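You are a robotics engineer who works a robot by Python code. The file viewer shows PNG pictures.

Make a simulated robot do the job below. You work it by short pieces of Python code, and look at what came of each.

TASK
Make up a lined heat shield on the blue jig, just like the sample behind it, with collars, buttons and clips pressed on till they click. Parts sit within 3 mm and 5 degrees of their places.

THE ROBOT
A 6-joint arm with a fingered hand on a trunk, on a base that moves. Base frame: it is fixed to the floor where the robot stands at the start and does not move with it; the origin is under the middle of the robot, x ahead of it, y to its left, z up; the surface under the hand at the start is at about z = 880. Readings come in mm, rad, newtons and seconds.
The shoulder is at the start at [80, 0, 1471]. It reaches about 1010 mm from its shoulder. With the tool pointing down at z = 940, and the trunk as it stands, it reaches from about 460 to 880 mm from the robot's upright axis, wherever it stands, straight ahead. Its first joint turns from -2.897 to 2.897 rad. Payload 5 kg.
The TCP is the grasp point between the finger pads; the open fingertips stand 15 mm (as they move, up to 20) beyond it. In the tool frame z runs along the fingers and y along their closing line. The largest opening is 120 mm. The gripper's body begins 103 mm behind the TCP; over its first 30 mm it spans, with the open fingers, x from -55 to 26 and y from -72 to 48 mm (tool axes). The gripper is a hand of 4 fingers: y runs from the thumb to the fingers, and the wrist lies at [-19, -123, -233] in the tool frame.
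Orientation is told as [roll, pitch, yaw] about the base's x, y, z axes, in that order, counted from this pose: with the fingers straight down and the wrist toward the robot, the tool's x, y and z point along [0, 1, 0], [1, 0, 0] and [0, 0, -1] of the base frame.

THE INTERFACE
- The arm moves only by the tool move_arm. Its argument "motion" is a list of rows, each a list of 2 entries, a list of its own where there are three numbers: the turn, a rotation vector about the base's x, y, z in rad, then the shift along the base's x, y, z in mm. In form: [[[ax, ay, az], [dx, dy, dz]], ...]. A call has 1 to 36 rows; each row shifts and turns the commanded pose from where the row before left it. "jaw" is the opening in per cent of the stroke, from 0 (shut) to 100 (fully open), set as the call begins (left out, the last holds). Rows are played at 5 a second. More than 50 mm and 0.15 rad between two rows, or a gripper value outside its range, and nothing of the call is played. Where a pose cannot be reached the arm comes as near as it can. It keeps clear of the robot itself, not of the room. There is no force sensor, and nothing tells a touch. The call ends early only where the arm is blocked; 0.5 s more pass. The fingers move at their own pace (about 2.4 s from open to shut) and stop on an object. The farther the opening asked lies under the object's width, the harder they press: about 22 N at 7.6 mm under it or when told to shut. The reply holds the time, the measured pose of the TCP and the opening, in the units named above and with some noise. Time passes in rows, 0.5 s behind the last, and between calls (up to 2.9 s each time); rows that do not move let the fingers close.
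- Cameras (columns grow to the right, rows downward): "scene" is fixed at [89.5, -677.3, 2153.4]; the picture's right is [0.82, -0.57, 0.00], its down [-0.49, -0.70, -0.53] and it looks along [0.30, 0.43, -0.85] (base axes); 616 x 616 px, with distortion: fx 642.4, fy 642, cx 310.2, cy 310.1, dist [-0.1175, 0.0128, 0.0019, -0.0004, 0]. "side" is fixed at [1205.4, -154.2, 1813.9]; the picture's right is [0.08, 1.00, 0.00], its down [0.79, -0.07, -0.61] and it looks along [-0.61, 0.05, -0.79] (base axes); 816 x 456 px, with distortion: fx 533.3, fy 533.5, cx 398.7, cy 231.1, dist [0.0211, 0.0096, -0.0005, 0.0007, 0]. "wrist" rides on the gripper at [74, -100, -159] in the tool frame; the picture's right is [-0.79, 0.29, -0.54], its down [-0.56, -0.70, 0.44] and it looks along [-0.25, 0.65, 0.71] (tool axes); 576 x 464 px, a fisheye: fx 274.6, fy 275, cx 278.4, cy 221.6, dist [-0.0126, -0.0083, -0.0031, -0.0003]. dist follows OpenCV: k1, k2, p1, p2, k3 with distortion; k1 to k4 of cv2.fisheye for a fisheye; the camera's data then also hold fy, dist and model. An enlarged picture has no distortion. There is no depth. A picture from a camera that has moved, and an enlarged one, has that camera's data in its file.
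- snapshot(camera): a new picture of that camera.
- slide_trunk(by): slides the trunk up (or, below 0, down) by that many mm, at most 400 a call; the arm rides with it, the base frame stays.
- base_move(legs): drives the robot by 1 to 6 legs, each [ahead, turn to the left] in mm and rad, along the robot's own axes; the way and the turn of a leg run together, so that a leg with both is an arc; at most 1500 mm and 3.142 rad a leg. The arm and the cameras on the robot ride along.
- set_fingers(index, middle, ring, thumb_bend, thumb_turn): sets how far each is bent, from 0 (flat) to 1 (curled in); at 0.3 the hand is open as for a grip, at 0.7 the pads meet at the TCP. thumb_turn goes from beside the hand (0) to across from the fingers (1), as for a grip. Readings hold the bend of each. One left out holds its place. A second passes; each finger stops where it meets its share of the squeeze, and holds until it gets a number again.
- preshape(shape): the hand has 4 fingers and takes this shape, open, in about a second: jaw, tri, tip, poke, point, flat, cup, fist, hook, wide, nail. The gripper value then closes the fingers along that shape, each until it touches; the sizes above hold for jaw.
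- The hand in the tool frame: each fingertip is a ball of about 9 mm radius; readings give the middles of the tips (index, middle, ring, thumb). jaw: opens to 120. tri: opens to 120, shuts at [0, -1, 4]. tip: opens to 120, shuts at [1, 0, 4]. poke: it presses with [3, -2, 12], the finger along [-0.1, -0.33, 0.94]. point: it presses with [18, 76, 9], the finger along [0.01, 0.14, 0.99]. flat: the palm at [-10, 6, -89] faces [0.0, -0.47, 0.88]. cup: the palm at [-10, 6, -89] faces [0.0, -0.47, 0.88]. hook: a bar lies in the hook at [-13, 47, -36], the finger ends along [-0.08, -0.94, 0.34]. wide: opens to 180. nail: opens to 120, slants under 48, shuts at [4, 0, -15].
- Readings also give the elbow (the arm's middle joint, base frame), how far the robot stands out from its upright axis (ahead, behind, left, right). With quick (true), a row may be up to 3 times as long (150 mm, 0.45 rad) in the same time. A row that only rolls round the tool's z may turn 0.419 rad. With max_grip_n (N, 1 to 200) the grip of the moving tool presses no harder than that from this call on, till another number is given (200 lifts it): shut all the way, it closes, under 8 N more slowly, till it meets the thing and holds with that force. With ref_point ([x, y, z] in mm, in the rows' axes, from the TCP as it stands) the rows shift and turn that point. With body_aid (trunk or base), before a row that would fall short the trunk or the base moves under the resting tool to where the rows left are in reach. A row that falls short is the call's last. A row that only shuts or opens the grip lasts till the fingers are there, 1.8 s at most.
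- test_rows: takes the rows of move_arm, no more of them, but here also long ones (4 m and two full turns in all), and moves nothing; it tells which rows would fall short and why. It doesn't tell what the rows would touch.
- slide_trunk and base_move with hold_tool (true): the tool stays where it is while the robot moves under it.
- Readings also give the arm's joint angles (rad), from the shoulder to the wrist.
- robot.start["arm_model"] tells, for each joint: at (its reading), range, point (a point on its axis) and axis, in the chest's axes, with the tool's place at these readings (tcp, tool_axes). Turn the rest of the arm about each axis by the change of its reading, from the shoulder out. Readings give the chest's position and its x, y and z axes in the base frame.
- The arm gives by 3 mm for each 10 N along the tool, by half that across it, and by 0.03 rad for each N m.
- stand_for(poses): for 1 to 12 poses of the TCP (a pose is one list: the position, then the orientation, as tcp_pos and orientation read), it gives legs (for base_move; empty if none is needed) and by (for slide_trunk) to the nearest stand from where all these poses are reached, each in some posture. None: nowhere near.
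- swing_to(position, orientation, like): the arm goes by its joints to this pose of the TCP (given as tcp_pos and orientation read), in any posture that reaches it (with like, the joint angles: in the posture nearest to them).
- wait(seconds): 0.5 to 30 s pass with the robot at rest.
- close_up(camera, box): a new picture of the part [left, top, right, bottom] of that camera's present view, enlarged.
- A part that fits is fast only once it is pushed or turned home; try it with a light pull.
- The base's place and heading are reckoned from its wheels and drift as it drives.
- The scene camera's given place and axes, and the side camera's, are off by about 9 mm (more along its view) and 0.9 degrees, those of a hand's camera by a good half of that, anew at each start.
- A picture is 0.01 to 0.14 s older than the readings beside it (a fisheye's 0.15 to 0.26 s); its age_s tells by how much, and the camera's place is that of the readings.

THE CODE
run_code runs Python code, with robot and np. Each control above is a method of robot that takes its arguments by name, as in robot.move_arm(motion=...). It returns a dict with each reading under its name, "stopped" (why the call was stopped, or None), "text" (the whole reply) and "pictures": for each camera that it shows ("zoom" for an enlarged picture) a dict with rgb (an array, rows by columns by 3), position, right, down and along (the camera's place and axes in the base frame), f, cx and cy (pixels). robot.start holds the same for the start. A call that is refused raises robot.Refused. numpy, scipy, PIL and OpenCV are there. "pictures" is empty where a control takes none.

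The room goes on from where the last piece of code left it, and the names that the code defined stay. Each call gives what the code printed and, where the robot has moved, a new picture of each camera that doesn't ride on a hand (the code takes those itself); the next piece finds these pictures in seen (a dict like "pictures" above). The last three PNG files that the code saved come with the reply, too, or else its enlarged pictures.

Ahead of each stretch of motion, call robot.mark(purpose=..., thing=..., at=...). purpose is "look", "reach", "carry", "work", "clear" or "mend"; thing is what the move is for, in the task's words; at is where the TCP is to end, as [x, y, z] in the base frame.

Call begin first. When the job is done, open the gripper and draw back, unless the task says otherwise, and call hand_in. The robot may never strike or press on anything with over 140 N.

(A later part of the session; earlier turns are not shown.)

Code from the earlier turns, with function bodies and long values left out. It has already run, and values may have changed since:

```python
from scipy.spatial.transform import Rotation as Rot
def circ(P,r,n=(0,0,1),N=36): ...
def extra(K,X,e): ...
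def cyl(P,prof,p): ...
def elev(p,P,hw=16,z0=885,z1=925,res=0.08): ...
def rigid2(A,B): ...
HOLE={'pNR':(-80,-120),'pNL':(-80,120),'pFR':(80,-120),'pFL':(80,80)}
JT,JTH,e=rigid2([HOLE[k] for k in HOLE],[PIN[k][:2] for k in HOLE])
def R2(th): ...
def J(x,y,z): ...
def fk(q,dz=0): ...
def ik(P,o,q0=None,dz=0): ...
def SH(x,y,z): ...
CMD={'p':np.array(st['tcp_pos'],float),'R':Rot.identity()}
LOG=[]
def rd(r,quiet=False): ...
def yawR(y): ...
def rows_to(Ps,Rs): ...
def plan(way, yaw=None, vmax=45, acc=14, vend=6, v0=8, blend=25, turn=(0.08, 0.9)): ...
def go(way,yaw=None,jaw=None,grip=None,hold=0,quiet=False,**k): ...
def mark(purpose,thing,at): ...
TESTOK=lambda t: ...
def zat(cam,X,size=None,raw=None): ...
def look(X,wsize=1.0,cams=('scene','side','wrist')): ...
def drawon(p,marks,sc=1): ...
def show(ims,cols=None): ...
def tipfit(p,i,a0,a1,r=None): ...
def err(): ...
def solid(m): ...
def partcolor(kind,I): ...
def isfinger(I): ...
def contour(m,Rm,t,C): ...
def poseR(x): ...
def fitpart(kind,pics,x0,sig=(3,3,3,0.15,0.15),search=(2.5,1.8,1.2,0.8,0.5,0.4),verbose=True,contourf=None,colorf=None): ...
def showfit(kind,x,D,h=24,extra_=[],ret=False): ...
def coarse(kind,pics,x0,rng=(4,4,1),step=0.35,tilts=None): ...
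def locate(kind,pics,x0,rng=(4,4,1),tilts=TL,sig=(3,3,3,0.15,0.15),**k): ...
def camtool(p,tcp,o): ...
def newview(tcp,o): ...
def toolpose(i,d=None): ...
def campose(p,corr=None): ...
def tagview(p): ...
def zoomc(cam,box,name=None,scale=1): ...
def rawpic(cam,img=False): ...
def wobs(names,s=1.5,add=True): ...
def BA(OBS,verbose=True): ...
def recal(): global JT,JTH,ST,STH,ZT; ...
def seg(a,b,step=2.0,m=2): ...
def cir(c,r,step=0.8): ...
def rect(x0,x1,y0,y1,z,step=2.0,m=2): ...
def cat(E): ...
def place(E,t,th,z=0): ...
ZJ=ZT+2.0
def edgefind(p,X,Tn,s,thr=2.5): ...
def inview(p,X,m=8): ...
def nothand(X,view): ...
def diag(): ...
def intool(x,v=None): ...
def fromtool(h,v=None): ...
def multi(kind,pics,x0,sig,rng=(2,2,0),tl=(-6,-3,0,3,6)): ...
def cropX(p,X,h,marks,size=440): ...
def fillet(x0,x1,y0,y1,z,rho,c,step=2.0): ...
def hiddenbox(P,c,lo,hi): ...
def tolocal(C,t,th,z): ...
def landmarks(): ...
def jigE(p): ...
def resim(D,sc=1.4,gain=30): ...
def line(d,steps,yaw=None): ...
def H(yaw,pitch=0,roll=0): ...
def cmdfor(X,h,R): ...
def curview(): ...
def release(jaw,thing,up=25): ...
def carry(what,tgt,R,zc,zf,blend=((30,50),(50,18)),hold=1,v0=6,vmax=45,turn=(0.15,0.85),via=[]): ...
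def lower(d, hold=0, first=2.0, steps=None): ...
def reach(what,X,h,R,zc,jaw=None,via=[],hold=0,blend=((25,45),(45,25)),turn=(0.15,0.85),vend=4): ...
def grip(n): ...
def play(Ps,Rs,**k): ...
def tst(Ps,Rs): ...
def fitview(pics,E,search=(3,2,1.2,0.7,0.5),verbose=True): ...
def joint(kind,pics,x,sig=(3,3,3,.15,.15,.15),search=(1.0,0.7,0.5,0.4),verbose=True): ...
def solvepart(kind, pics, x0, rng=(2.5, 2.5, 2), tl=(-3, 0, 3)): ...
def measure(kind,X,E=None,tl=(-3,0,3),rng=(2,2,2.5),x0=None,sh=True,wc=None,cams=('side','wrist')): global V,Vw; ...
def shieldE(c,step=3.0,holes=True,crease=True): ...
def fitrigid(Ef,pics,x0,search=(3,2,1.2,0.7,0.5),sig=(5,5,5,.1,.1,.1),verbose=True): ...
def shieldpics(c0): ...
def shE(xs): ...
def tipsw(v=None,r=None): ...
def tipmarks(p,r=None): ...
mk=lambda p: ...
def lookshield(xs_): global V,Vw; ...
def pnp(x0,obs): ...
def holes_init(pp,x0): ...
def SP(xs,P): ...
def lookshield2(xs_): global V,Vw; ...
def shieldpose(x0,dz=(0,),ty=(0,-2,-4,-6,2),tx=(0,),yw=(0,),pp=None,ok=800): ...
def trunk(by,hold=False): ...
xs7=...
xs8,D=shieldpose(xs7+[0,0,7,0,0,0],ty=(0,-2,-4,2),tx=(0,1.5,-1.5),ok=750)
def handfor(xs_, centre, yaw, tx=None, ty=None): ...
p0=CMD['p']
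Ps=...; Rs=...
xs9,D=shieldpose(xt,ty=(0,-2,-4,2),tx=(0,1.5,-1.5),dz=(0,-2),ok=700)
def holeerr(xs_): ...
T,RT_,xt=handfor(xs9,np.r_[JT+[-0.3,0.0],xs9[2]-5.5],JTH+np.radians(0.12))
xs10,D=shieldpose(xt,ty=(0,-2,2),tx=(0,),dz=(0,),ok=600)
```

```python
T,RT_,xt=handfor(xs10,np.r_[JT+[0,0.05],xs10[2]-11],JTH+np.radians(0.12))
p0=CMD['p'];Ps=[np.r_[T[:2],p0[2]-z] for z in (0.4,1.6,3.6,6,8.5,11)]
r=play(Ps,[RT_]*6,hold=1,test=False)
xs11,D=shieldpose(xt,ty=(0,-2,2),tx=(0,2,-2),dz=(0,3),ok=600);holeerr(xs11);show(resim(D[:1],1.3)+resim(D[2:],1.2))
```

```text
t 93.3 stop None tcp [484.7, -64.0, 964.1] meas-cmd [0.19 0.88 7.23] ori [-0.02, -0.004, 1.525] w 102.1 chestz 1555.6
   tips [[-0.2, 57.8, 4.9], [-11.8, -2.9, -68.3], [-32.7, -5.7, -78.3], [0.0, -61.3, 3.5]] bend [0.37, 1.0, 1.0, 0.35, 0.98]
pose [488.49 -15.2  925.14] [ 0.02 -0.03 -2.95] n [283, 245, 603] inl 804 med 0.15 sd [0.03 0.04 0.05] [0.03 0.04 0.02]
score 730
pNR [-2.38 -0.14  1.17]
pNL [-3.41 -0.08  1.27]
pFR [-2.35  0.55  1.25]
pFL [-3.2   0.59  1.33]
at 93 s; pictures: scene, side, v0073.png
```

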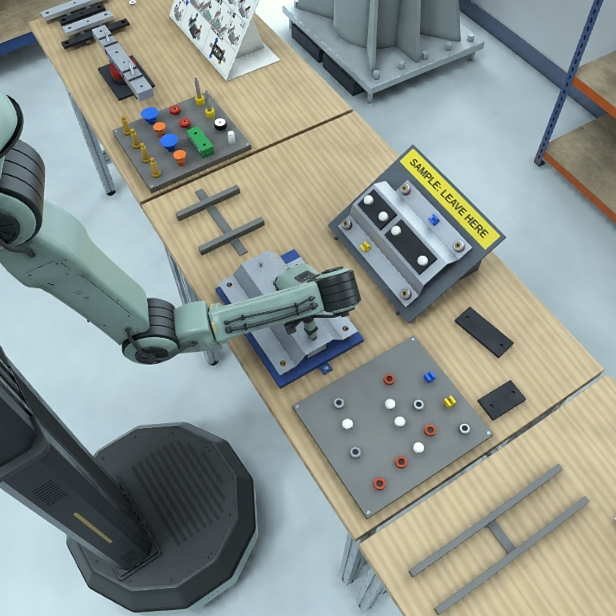

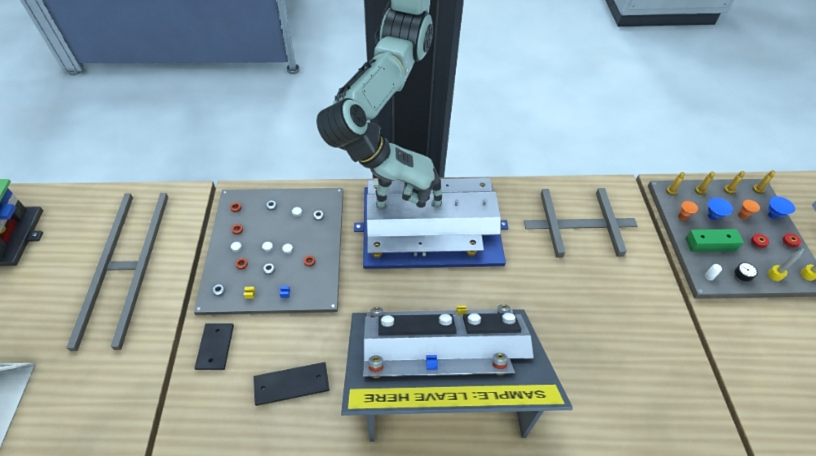

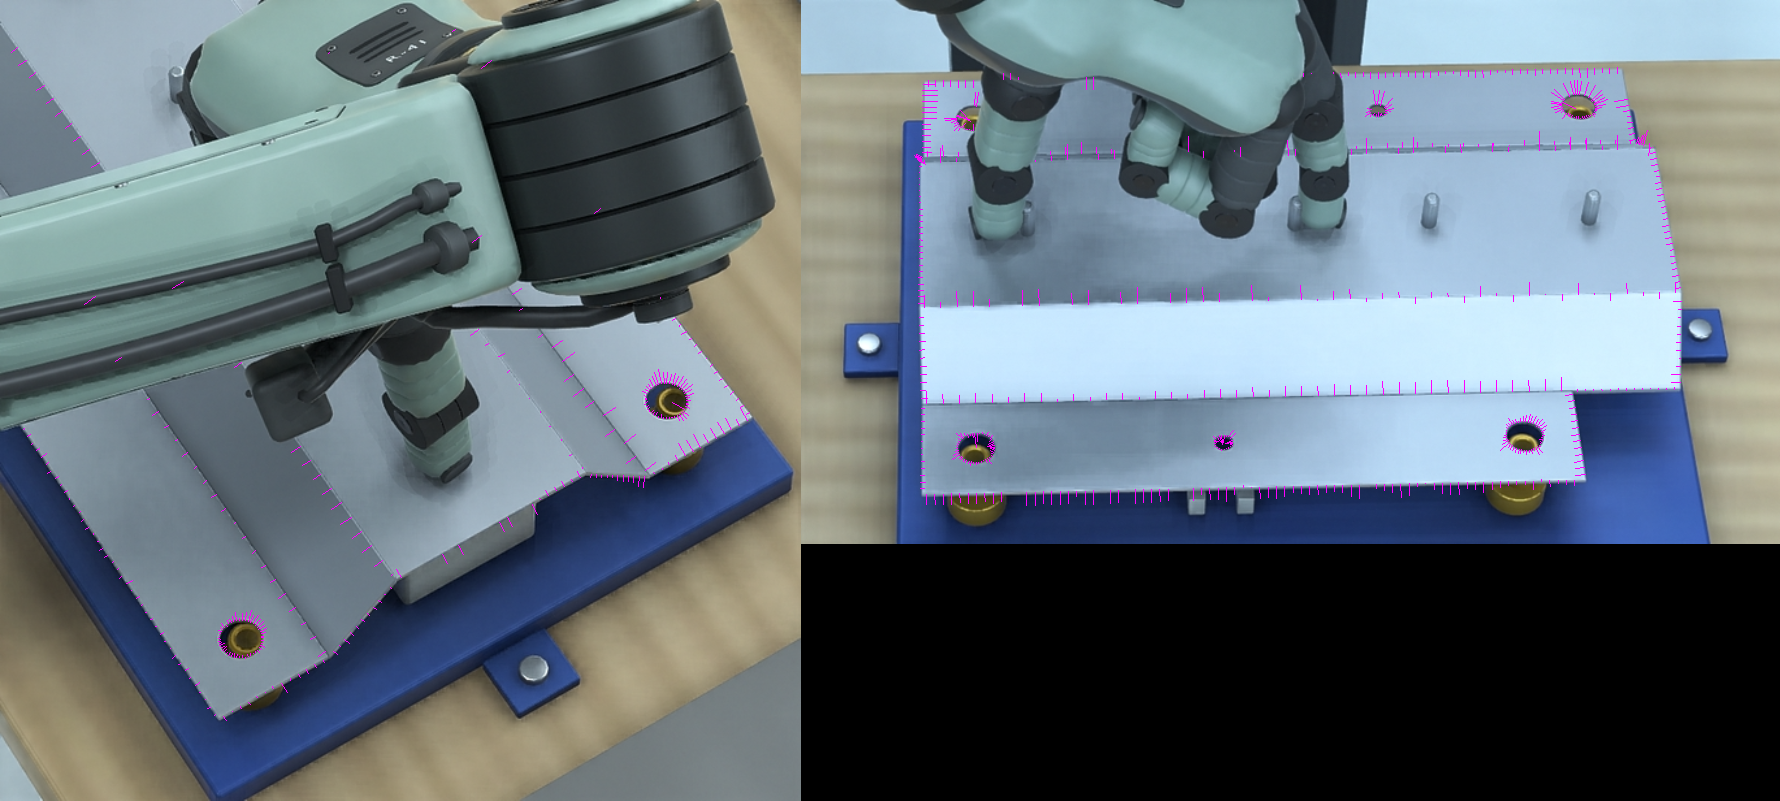

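```python
mark('mend','heat shield onto the sleeves',CMD['p']+[0,0,-12])
r=play(*line([0,0,6.0],[3,3]),hold=2,test=False)
xs12,D=shieldpose(xs11,ty=(0,-2,2),tx=(0,2,-2),dz=(0,-3),ok=600);holeerr(xs12)
lookshield2(xs12)
```

```text
t 94.2 stop None tcp [484.7, -64.0, 964.6] meas-cmd [0.19 0.88 1.73] ori [-0.018, -0.011, 1.525] w 102.1 chestz 1556.4
   tips [[-0.2, 57.8, 4.9], [-11.8, -2.9, -68.3], [-32.7, -5.7, -78.3], [0.0, -61.3, 3.5]] bend [0.37, 1.0, 1.0, 0.35, 0.98]
pose [488.54 -15.2  925.26] [ 0.02 -0.02 -2.97] n [284, 249, 612] inl 801 med 0.16 sd [0.03 0.04 0.05] [0.03 0.04 0.02]
score 723
pNR [-2.37 -0.11  1.31]
pNL [-3.34 -0.06  1.4 ]
pFR [-2.34  0.53  1.35]
pFL [-3.14  0.57  1.43]
view 31 d [-8.88  3.97  0.82 -0.3   0.49  1.79] n 767 inl 629 med 0.1 sd [0.06 0.05 0.11]
true-cmd [0.2  0.59 2.09] read-cmd [0.19 0.88 1.73] fk-cmd [-0.51  0.77  2.03] rot true-cmd [-8.88  3.97  0.82] q [0.429, 0.192, 0.0, 1.588, 0.663, -1.957, -1.759]
tips in shield frame [[  -1.39    8.62   35.13]
 [  -0.82 -110.48   35.9 ]]
at 94 s; pictures: scene, side, v0074.png
```

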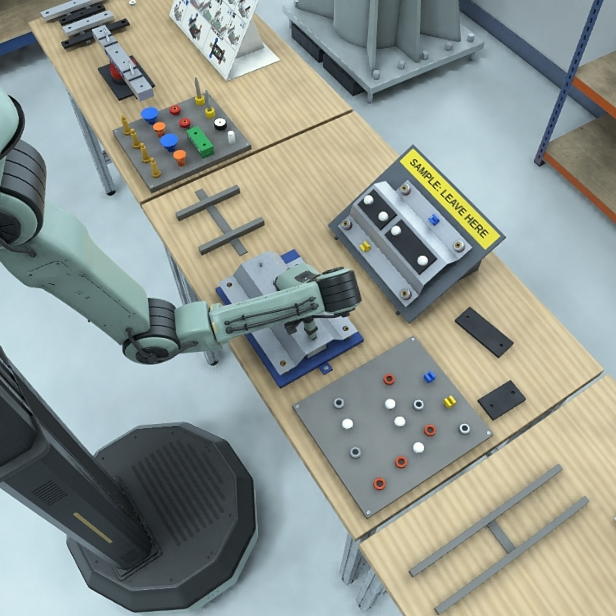

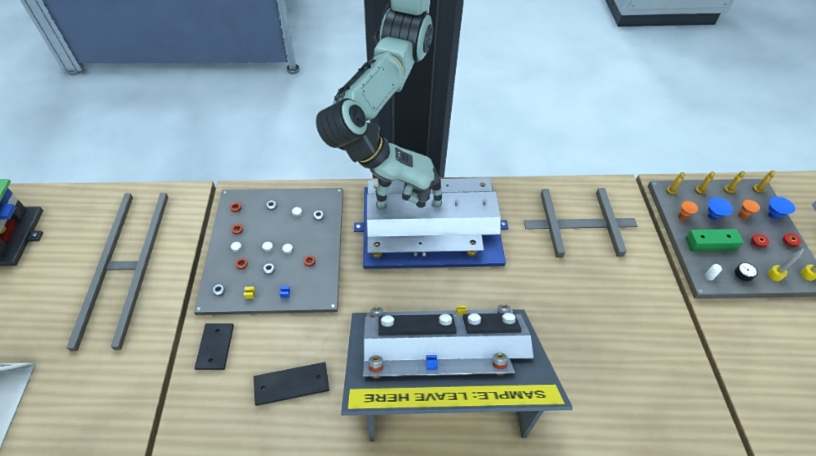

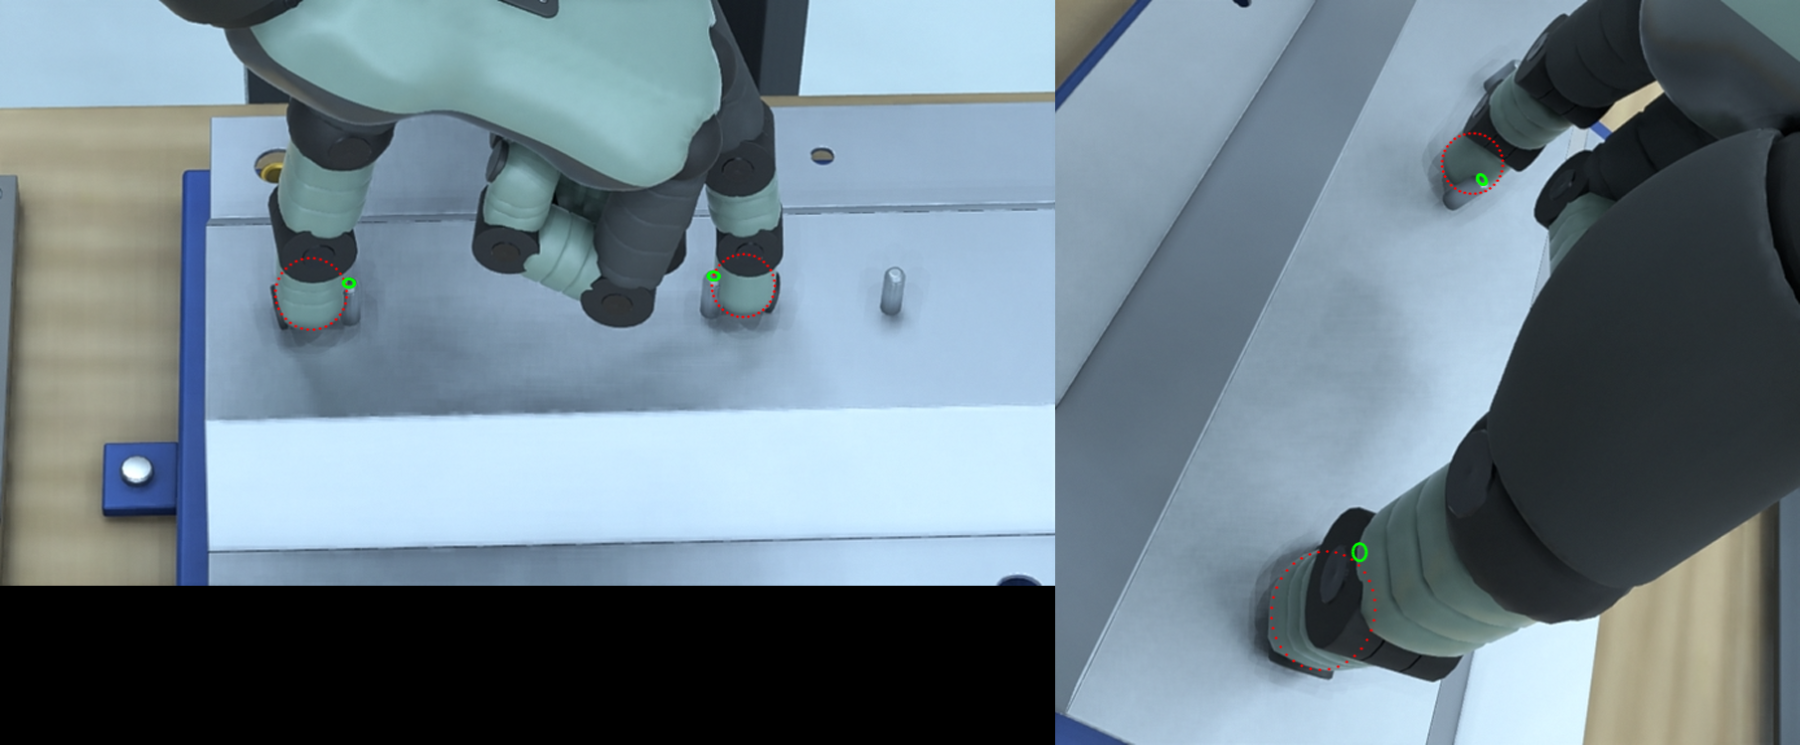

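```python
T,RT_,xt=handfor(xs12,np.r_[JT+[-0.3,0],xs12[2]+0.9],JTH)
r=play(*line(T-CMD['p'],[1,1,1,1],RT_),hold=2,test=False)
xs13,D=shieldpose(xs12+[2,0,0,0,0,0],ty=(0,-2,2),tx=(0,2,-2),dz=(0,-3),ok=600);holeerr(xs13)
def holeviews():
    ims=[]
    for k in HOLE:
        X=J(*HOLE[k],ZJ+29)
        for c in('scene','side'): ims.append(cropX(zat(c,X),X,16,[(circ(X,5.1),(0,255,0))],400))
    show(ims,4)
holeviews()
```

```text
t 95.5 stop None tcp [488.1, -64.8, 962.5] meas-cmd [ 1.25  0.3  -1.27] ori [-0.016, -0.014, 1.526] w 102.1 chestz 1556.5
   tips [[-0.2, 57.8, 4.9], [-11.8, -2.9, -68.3], [-32.7, -5.7, -78.3], [1.4, -61.5, 4.1]] bend [0.37, 1.0, 1.0, 0.35, 0.98]
pose [492.25 -15.54 924.12] [ 0.15 -0.56 -3.14] n [292, 248, 594] inl 831 med 0.16 sd [0.03 0.04 0.05] [0.03 0.04 0.02]
score 731
pNR [ 1.01 -0.19 -0.92]
pNL [ 0.77 -0.18 -0.15]
pFR [ 1.01 -0.03  0.62]
pFL [ 0.81 -0.02  1.26]
at 96 s; pictures: scene, side, v0075.png
```

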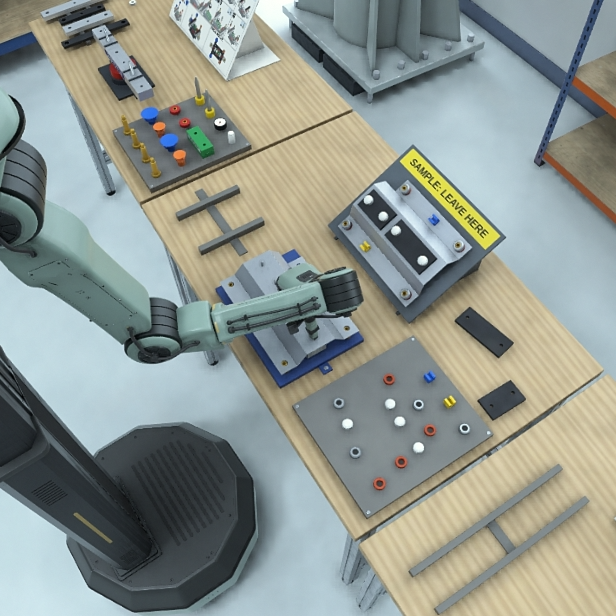

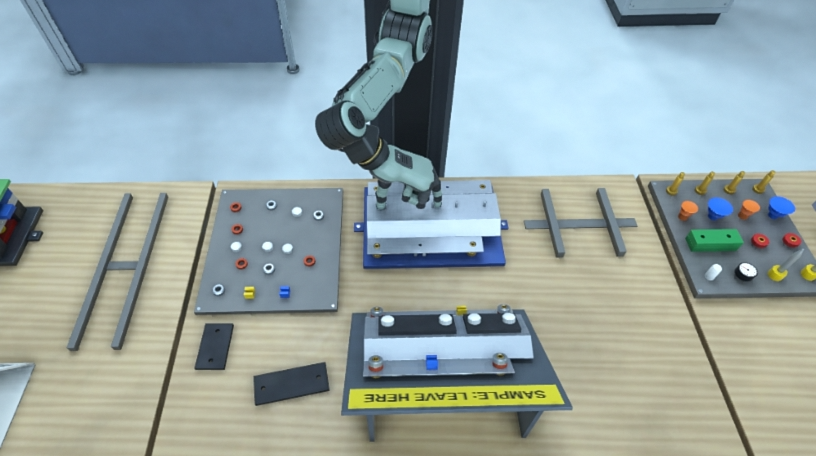

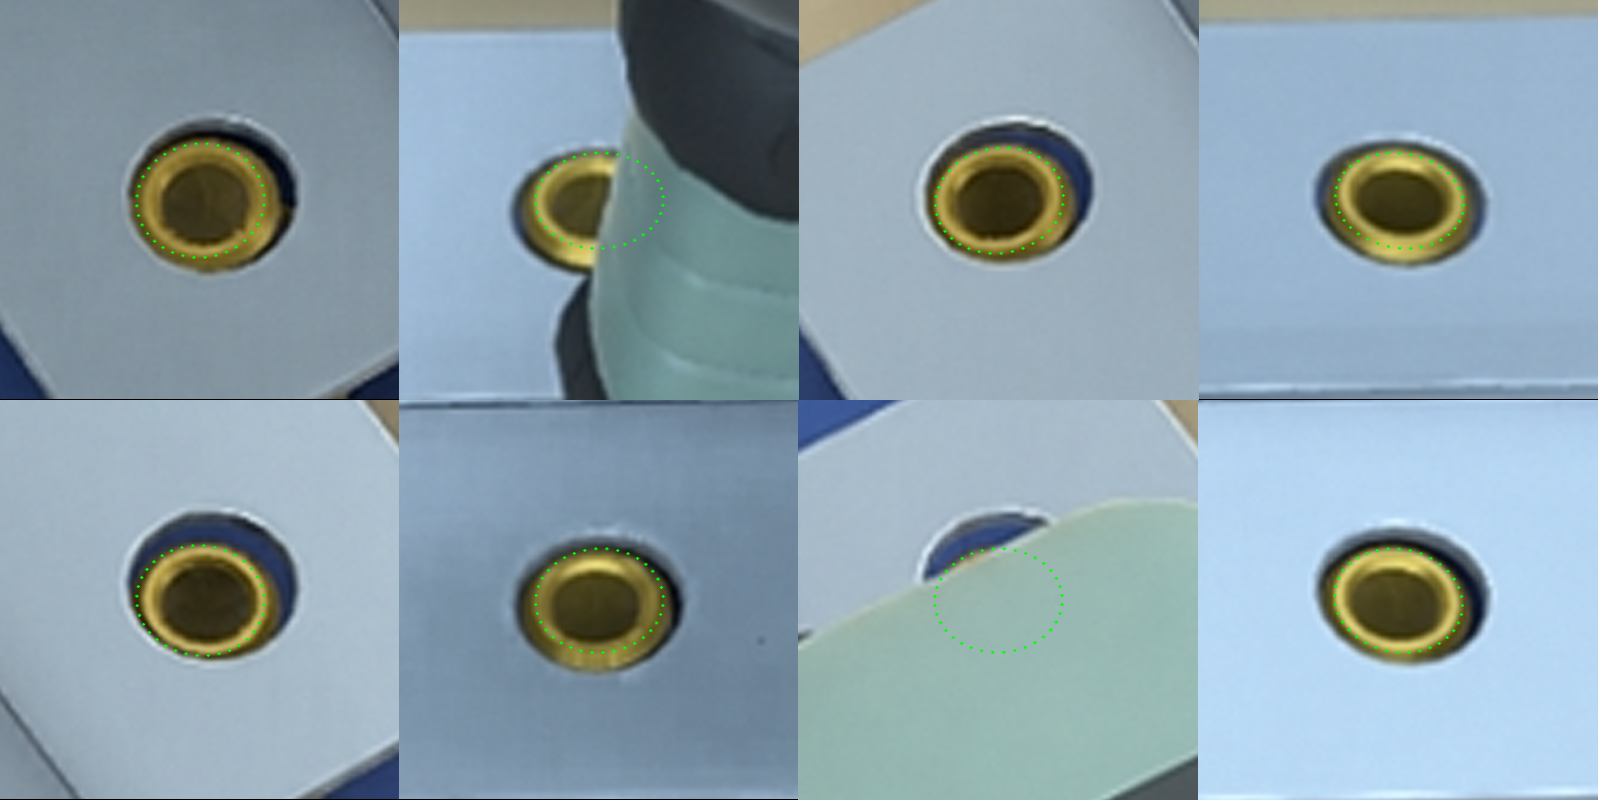

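```python
mark('carry','heat shield onto the sleeves',CMD['p']+[0,0,-18])
p0=CMD['p'];Ps=[p0+[dx,0,-z] for dx,z in ((-0.7,0.7),(-0.9,2),(-0.9,4),(-0.9,6))]
r=play(Ps,[CMD['R']]*4,hold=1,test=False)
xs14,D=shieldpose(xs13+[-0.7,0,-4,0,0,0],ty=(0,-2,2),tx=(0,2,-2),dz=(0,3),ok=600);holeerr(xs14)
holeviews()
```

```text
t 96.6 stop None tcp [487.4, -64.3, 957.9] meas-cmd [1.45 0.8  0.13] ori [-0.018, -0.014, 1.526] w 102.1 chestz 1556.9
   tips [[-0.2, 57.8, 4.9], [-11.8, -2.9, -68.3], [-32.7, -5.7, -78.3], [1.4, -61.5, 4.1]] bend [0.37, 1.0, 1.0, 0.35, 0.98]
pose [491.57 -15.68 918.17] [ 0.12 -0.93 -3.12] n [268, 240, 575] inl 765 med 0.15 sd [0.03 0.04 0.06] [0.03 0.04 0.02]
score 704
pNR [ 0.39 -0.37 -7.35]
pNL [ 0.03 -0.35 -6.64]
pFR [ 0.38 -0.14 -4.79]
pFL [ 0.08 -0.12 -4.19]
at 97 s; pictures: scene, side, v0076.png
```

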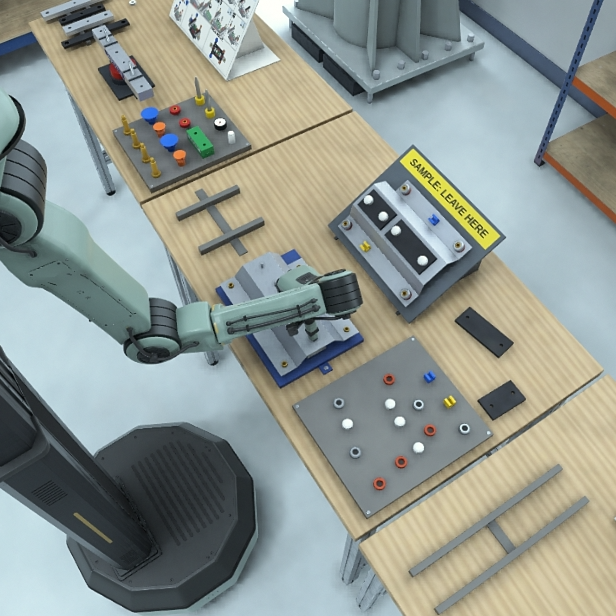

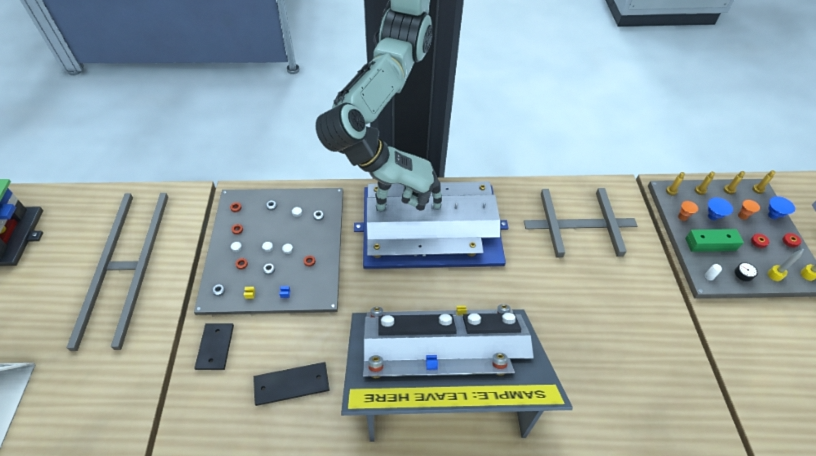

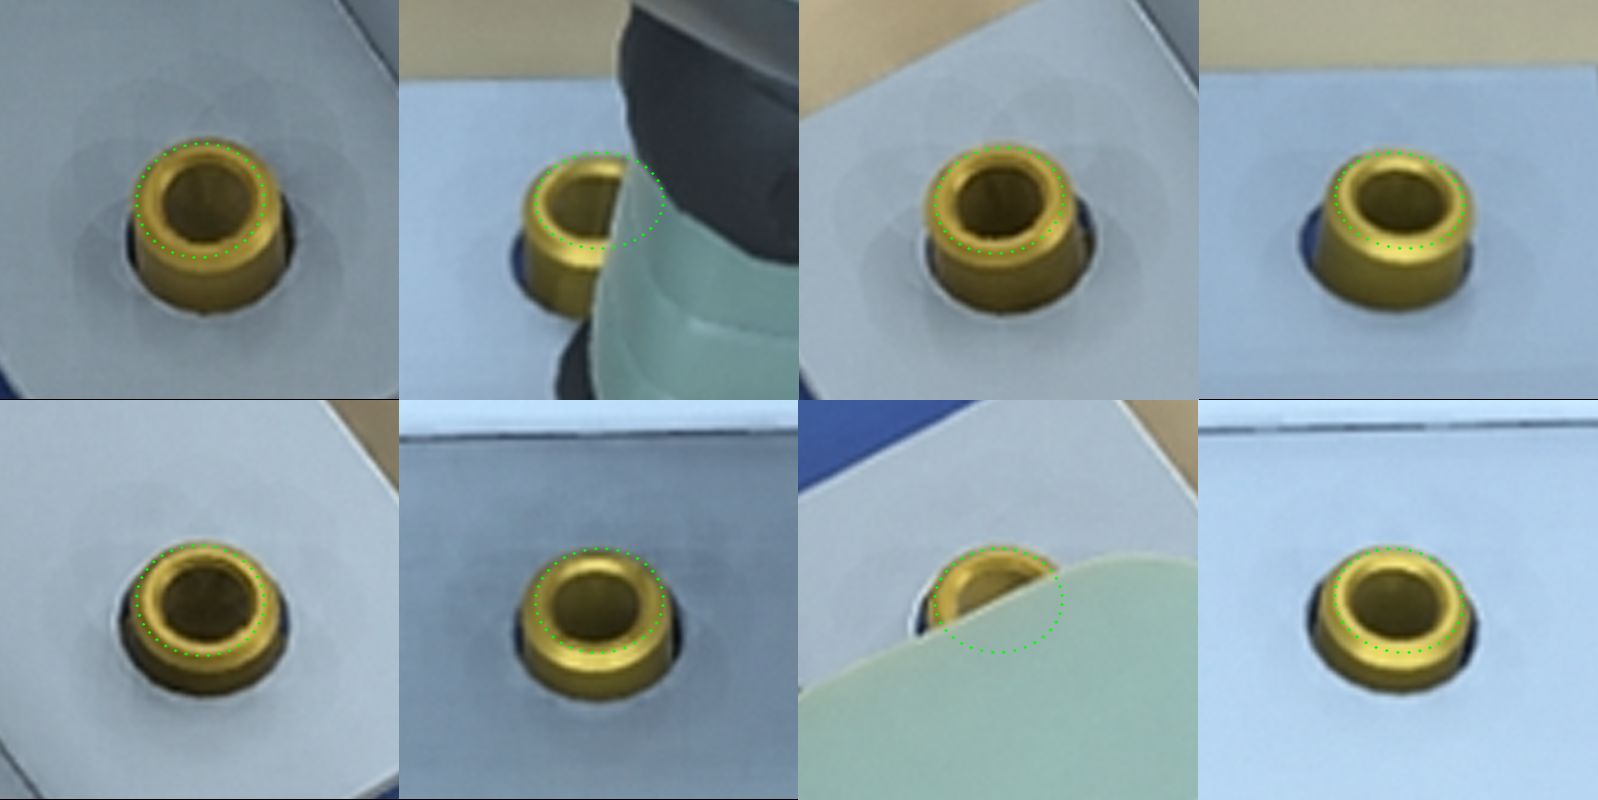

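```python
mark('carry','heat shield',CMD['p']+[0,0,-11.8])
r=play(*line([0,0,-9],[2,3,2.5,1.5]),hold=3,test=False)
xs15,D=shieldpose(xs14+[0,0,-9,0,0,0],dz=(0,2,4),ty=(0,-1,1))
print(xs15[:3],np.degrees(xs15[3:]));print(holeerr(xs15))
```

```text
t 98.1 stop None tcp [487.3, -63.7, 948.6] meas-cmd [ 1.35  1.4  -0.17] ori [-0.016, -0.014, 1.526] w 102.1 chestz 1556.9
   tips [[-0.2, 57.8, 4.9], [-11.8, -2.9, -68.3], [-32.7, -5.7, -78.3], [1.4, -61.5, 4.1]] bend [0.37, 1.0, 1.0, 0.35, 0.98]
pose [492.07 -15.8  908.5 ] [ 0.12 -0.95 -3.1 ] n [257, 247, 560] inl 755 med 0.14 sd [0.03 0.04 0.06] [0.03 0.04 0.02]
score 702
[492.07 -15.8  908.5 ] [ 0.12 -0.95 -3.1 ]
pNR [  0.92  -0.51 -17.05]
pNL [  0.5   -0.49 -16.35]
pFR [  0.92  -0.23 -14.42]
pFL [  0.56  -0.21 -13.83]
None
at 98 s; pictures: scene, side, 423_zoom.png, 424_zoom.png, 425_zoom.png
```

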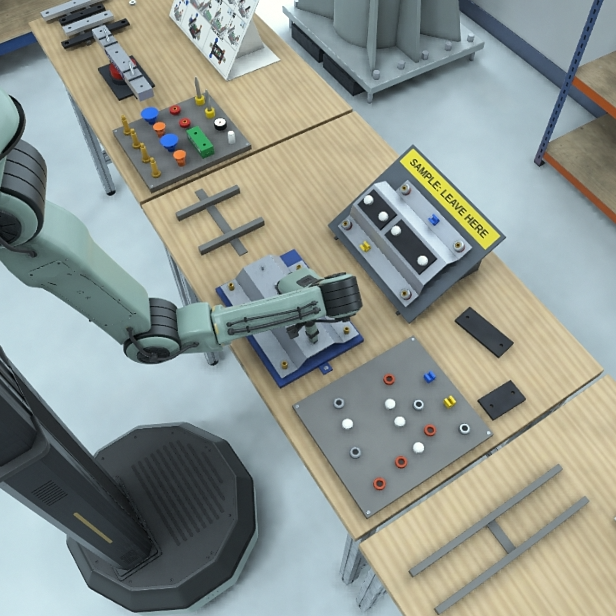

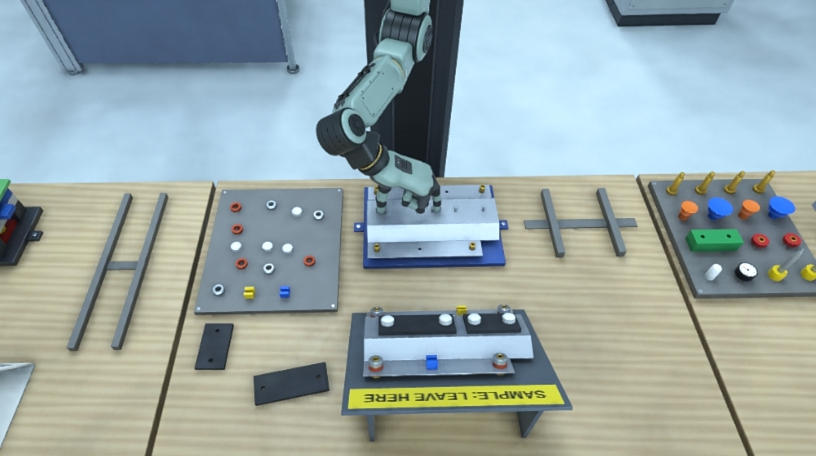

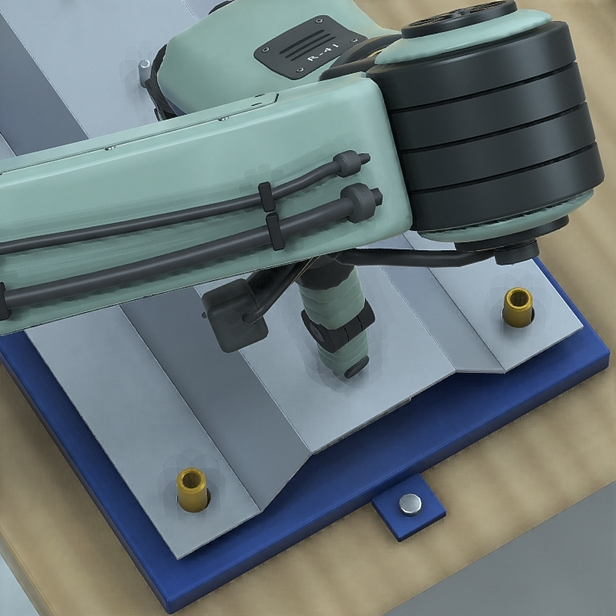

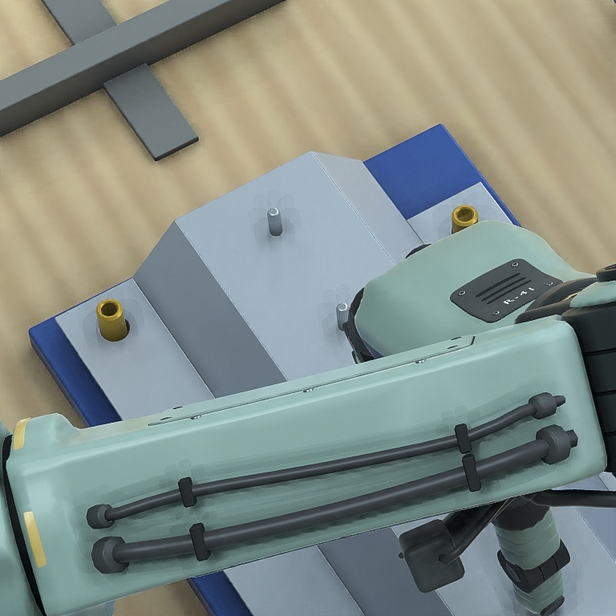

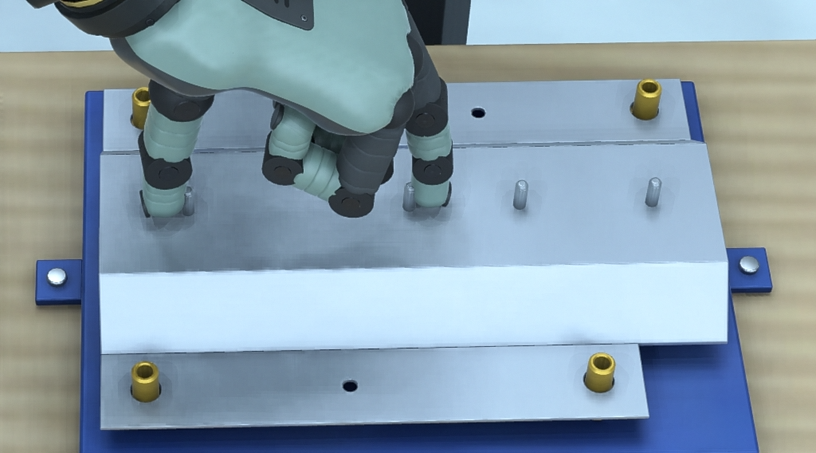

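```python
r=play(*line([-0.6,0.3,-2.6],[1.5,1.1]),hold=3,test=False)
xs16,D=shieldpose(xs15+[-0.4,0,-2.4,0,0.008,0],dz=(0,-0.5,0.5),ty=(0,-0.5,0.5))
print(xs16[:3],np.degrees(xs16[3:]));print(holeerr(xs16))
```

```text
t 99.2 stop None tcp [487.4, -63.9, 947.3] meas-cmd [2.05 0.9  1.13] ori [-0.016, -0.014, 1.526] w 102.1 chestz 1556.9
   tips [[-0.2, 57.8, 4.9], [-11.8, -2.9, -68.3], [-32.7, -5.7, -78.3], [1.4, -61.5, 4.1]] bend [0.37, 1.0, 1.0, 0.35, 0.98]
pose [490.95 -15.24 906.81] [ 0.14 -0.25 -3.08] n [266, 238, 556] inl 772 med 0.15 sd [0.03 0.04 0.06] [0.03 0.04 0.02]
score 691
[490.95 -15.24 906.81] [ 0.14 -0.25 -3.08]
pNR [ -0.17   0.01 -17.73]
pNL [ -0.69   0.04 -17.08]
pFR [ -0.16   0.36 -17.07]
pFL [ -0.59   0.38 -16.52]
None
at 99 s; pictures: scene, side, 428_zoom.png, 429_zoom.png, 430_zoom.png
```

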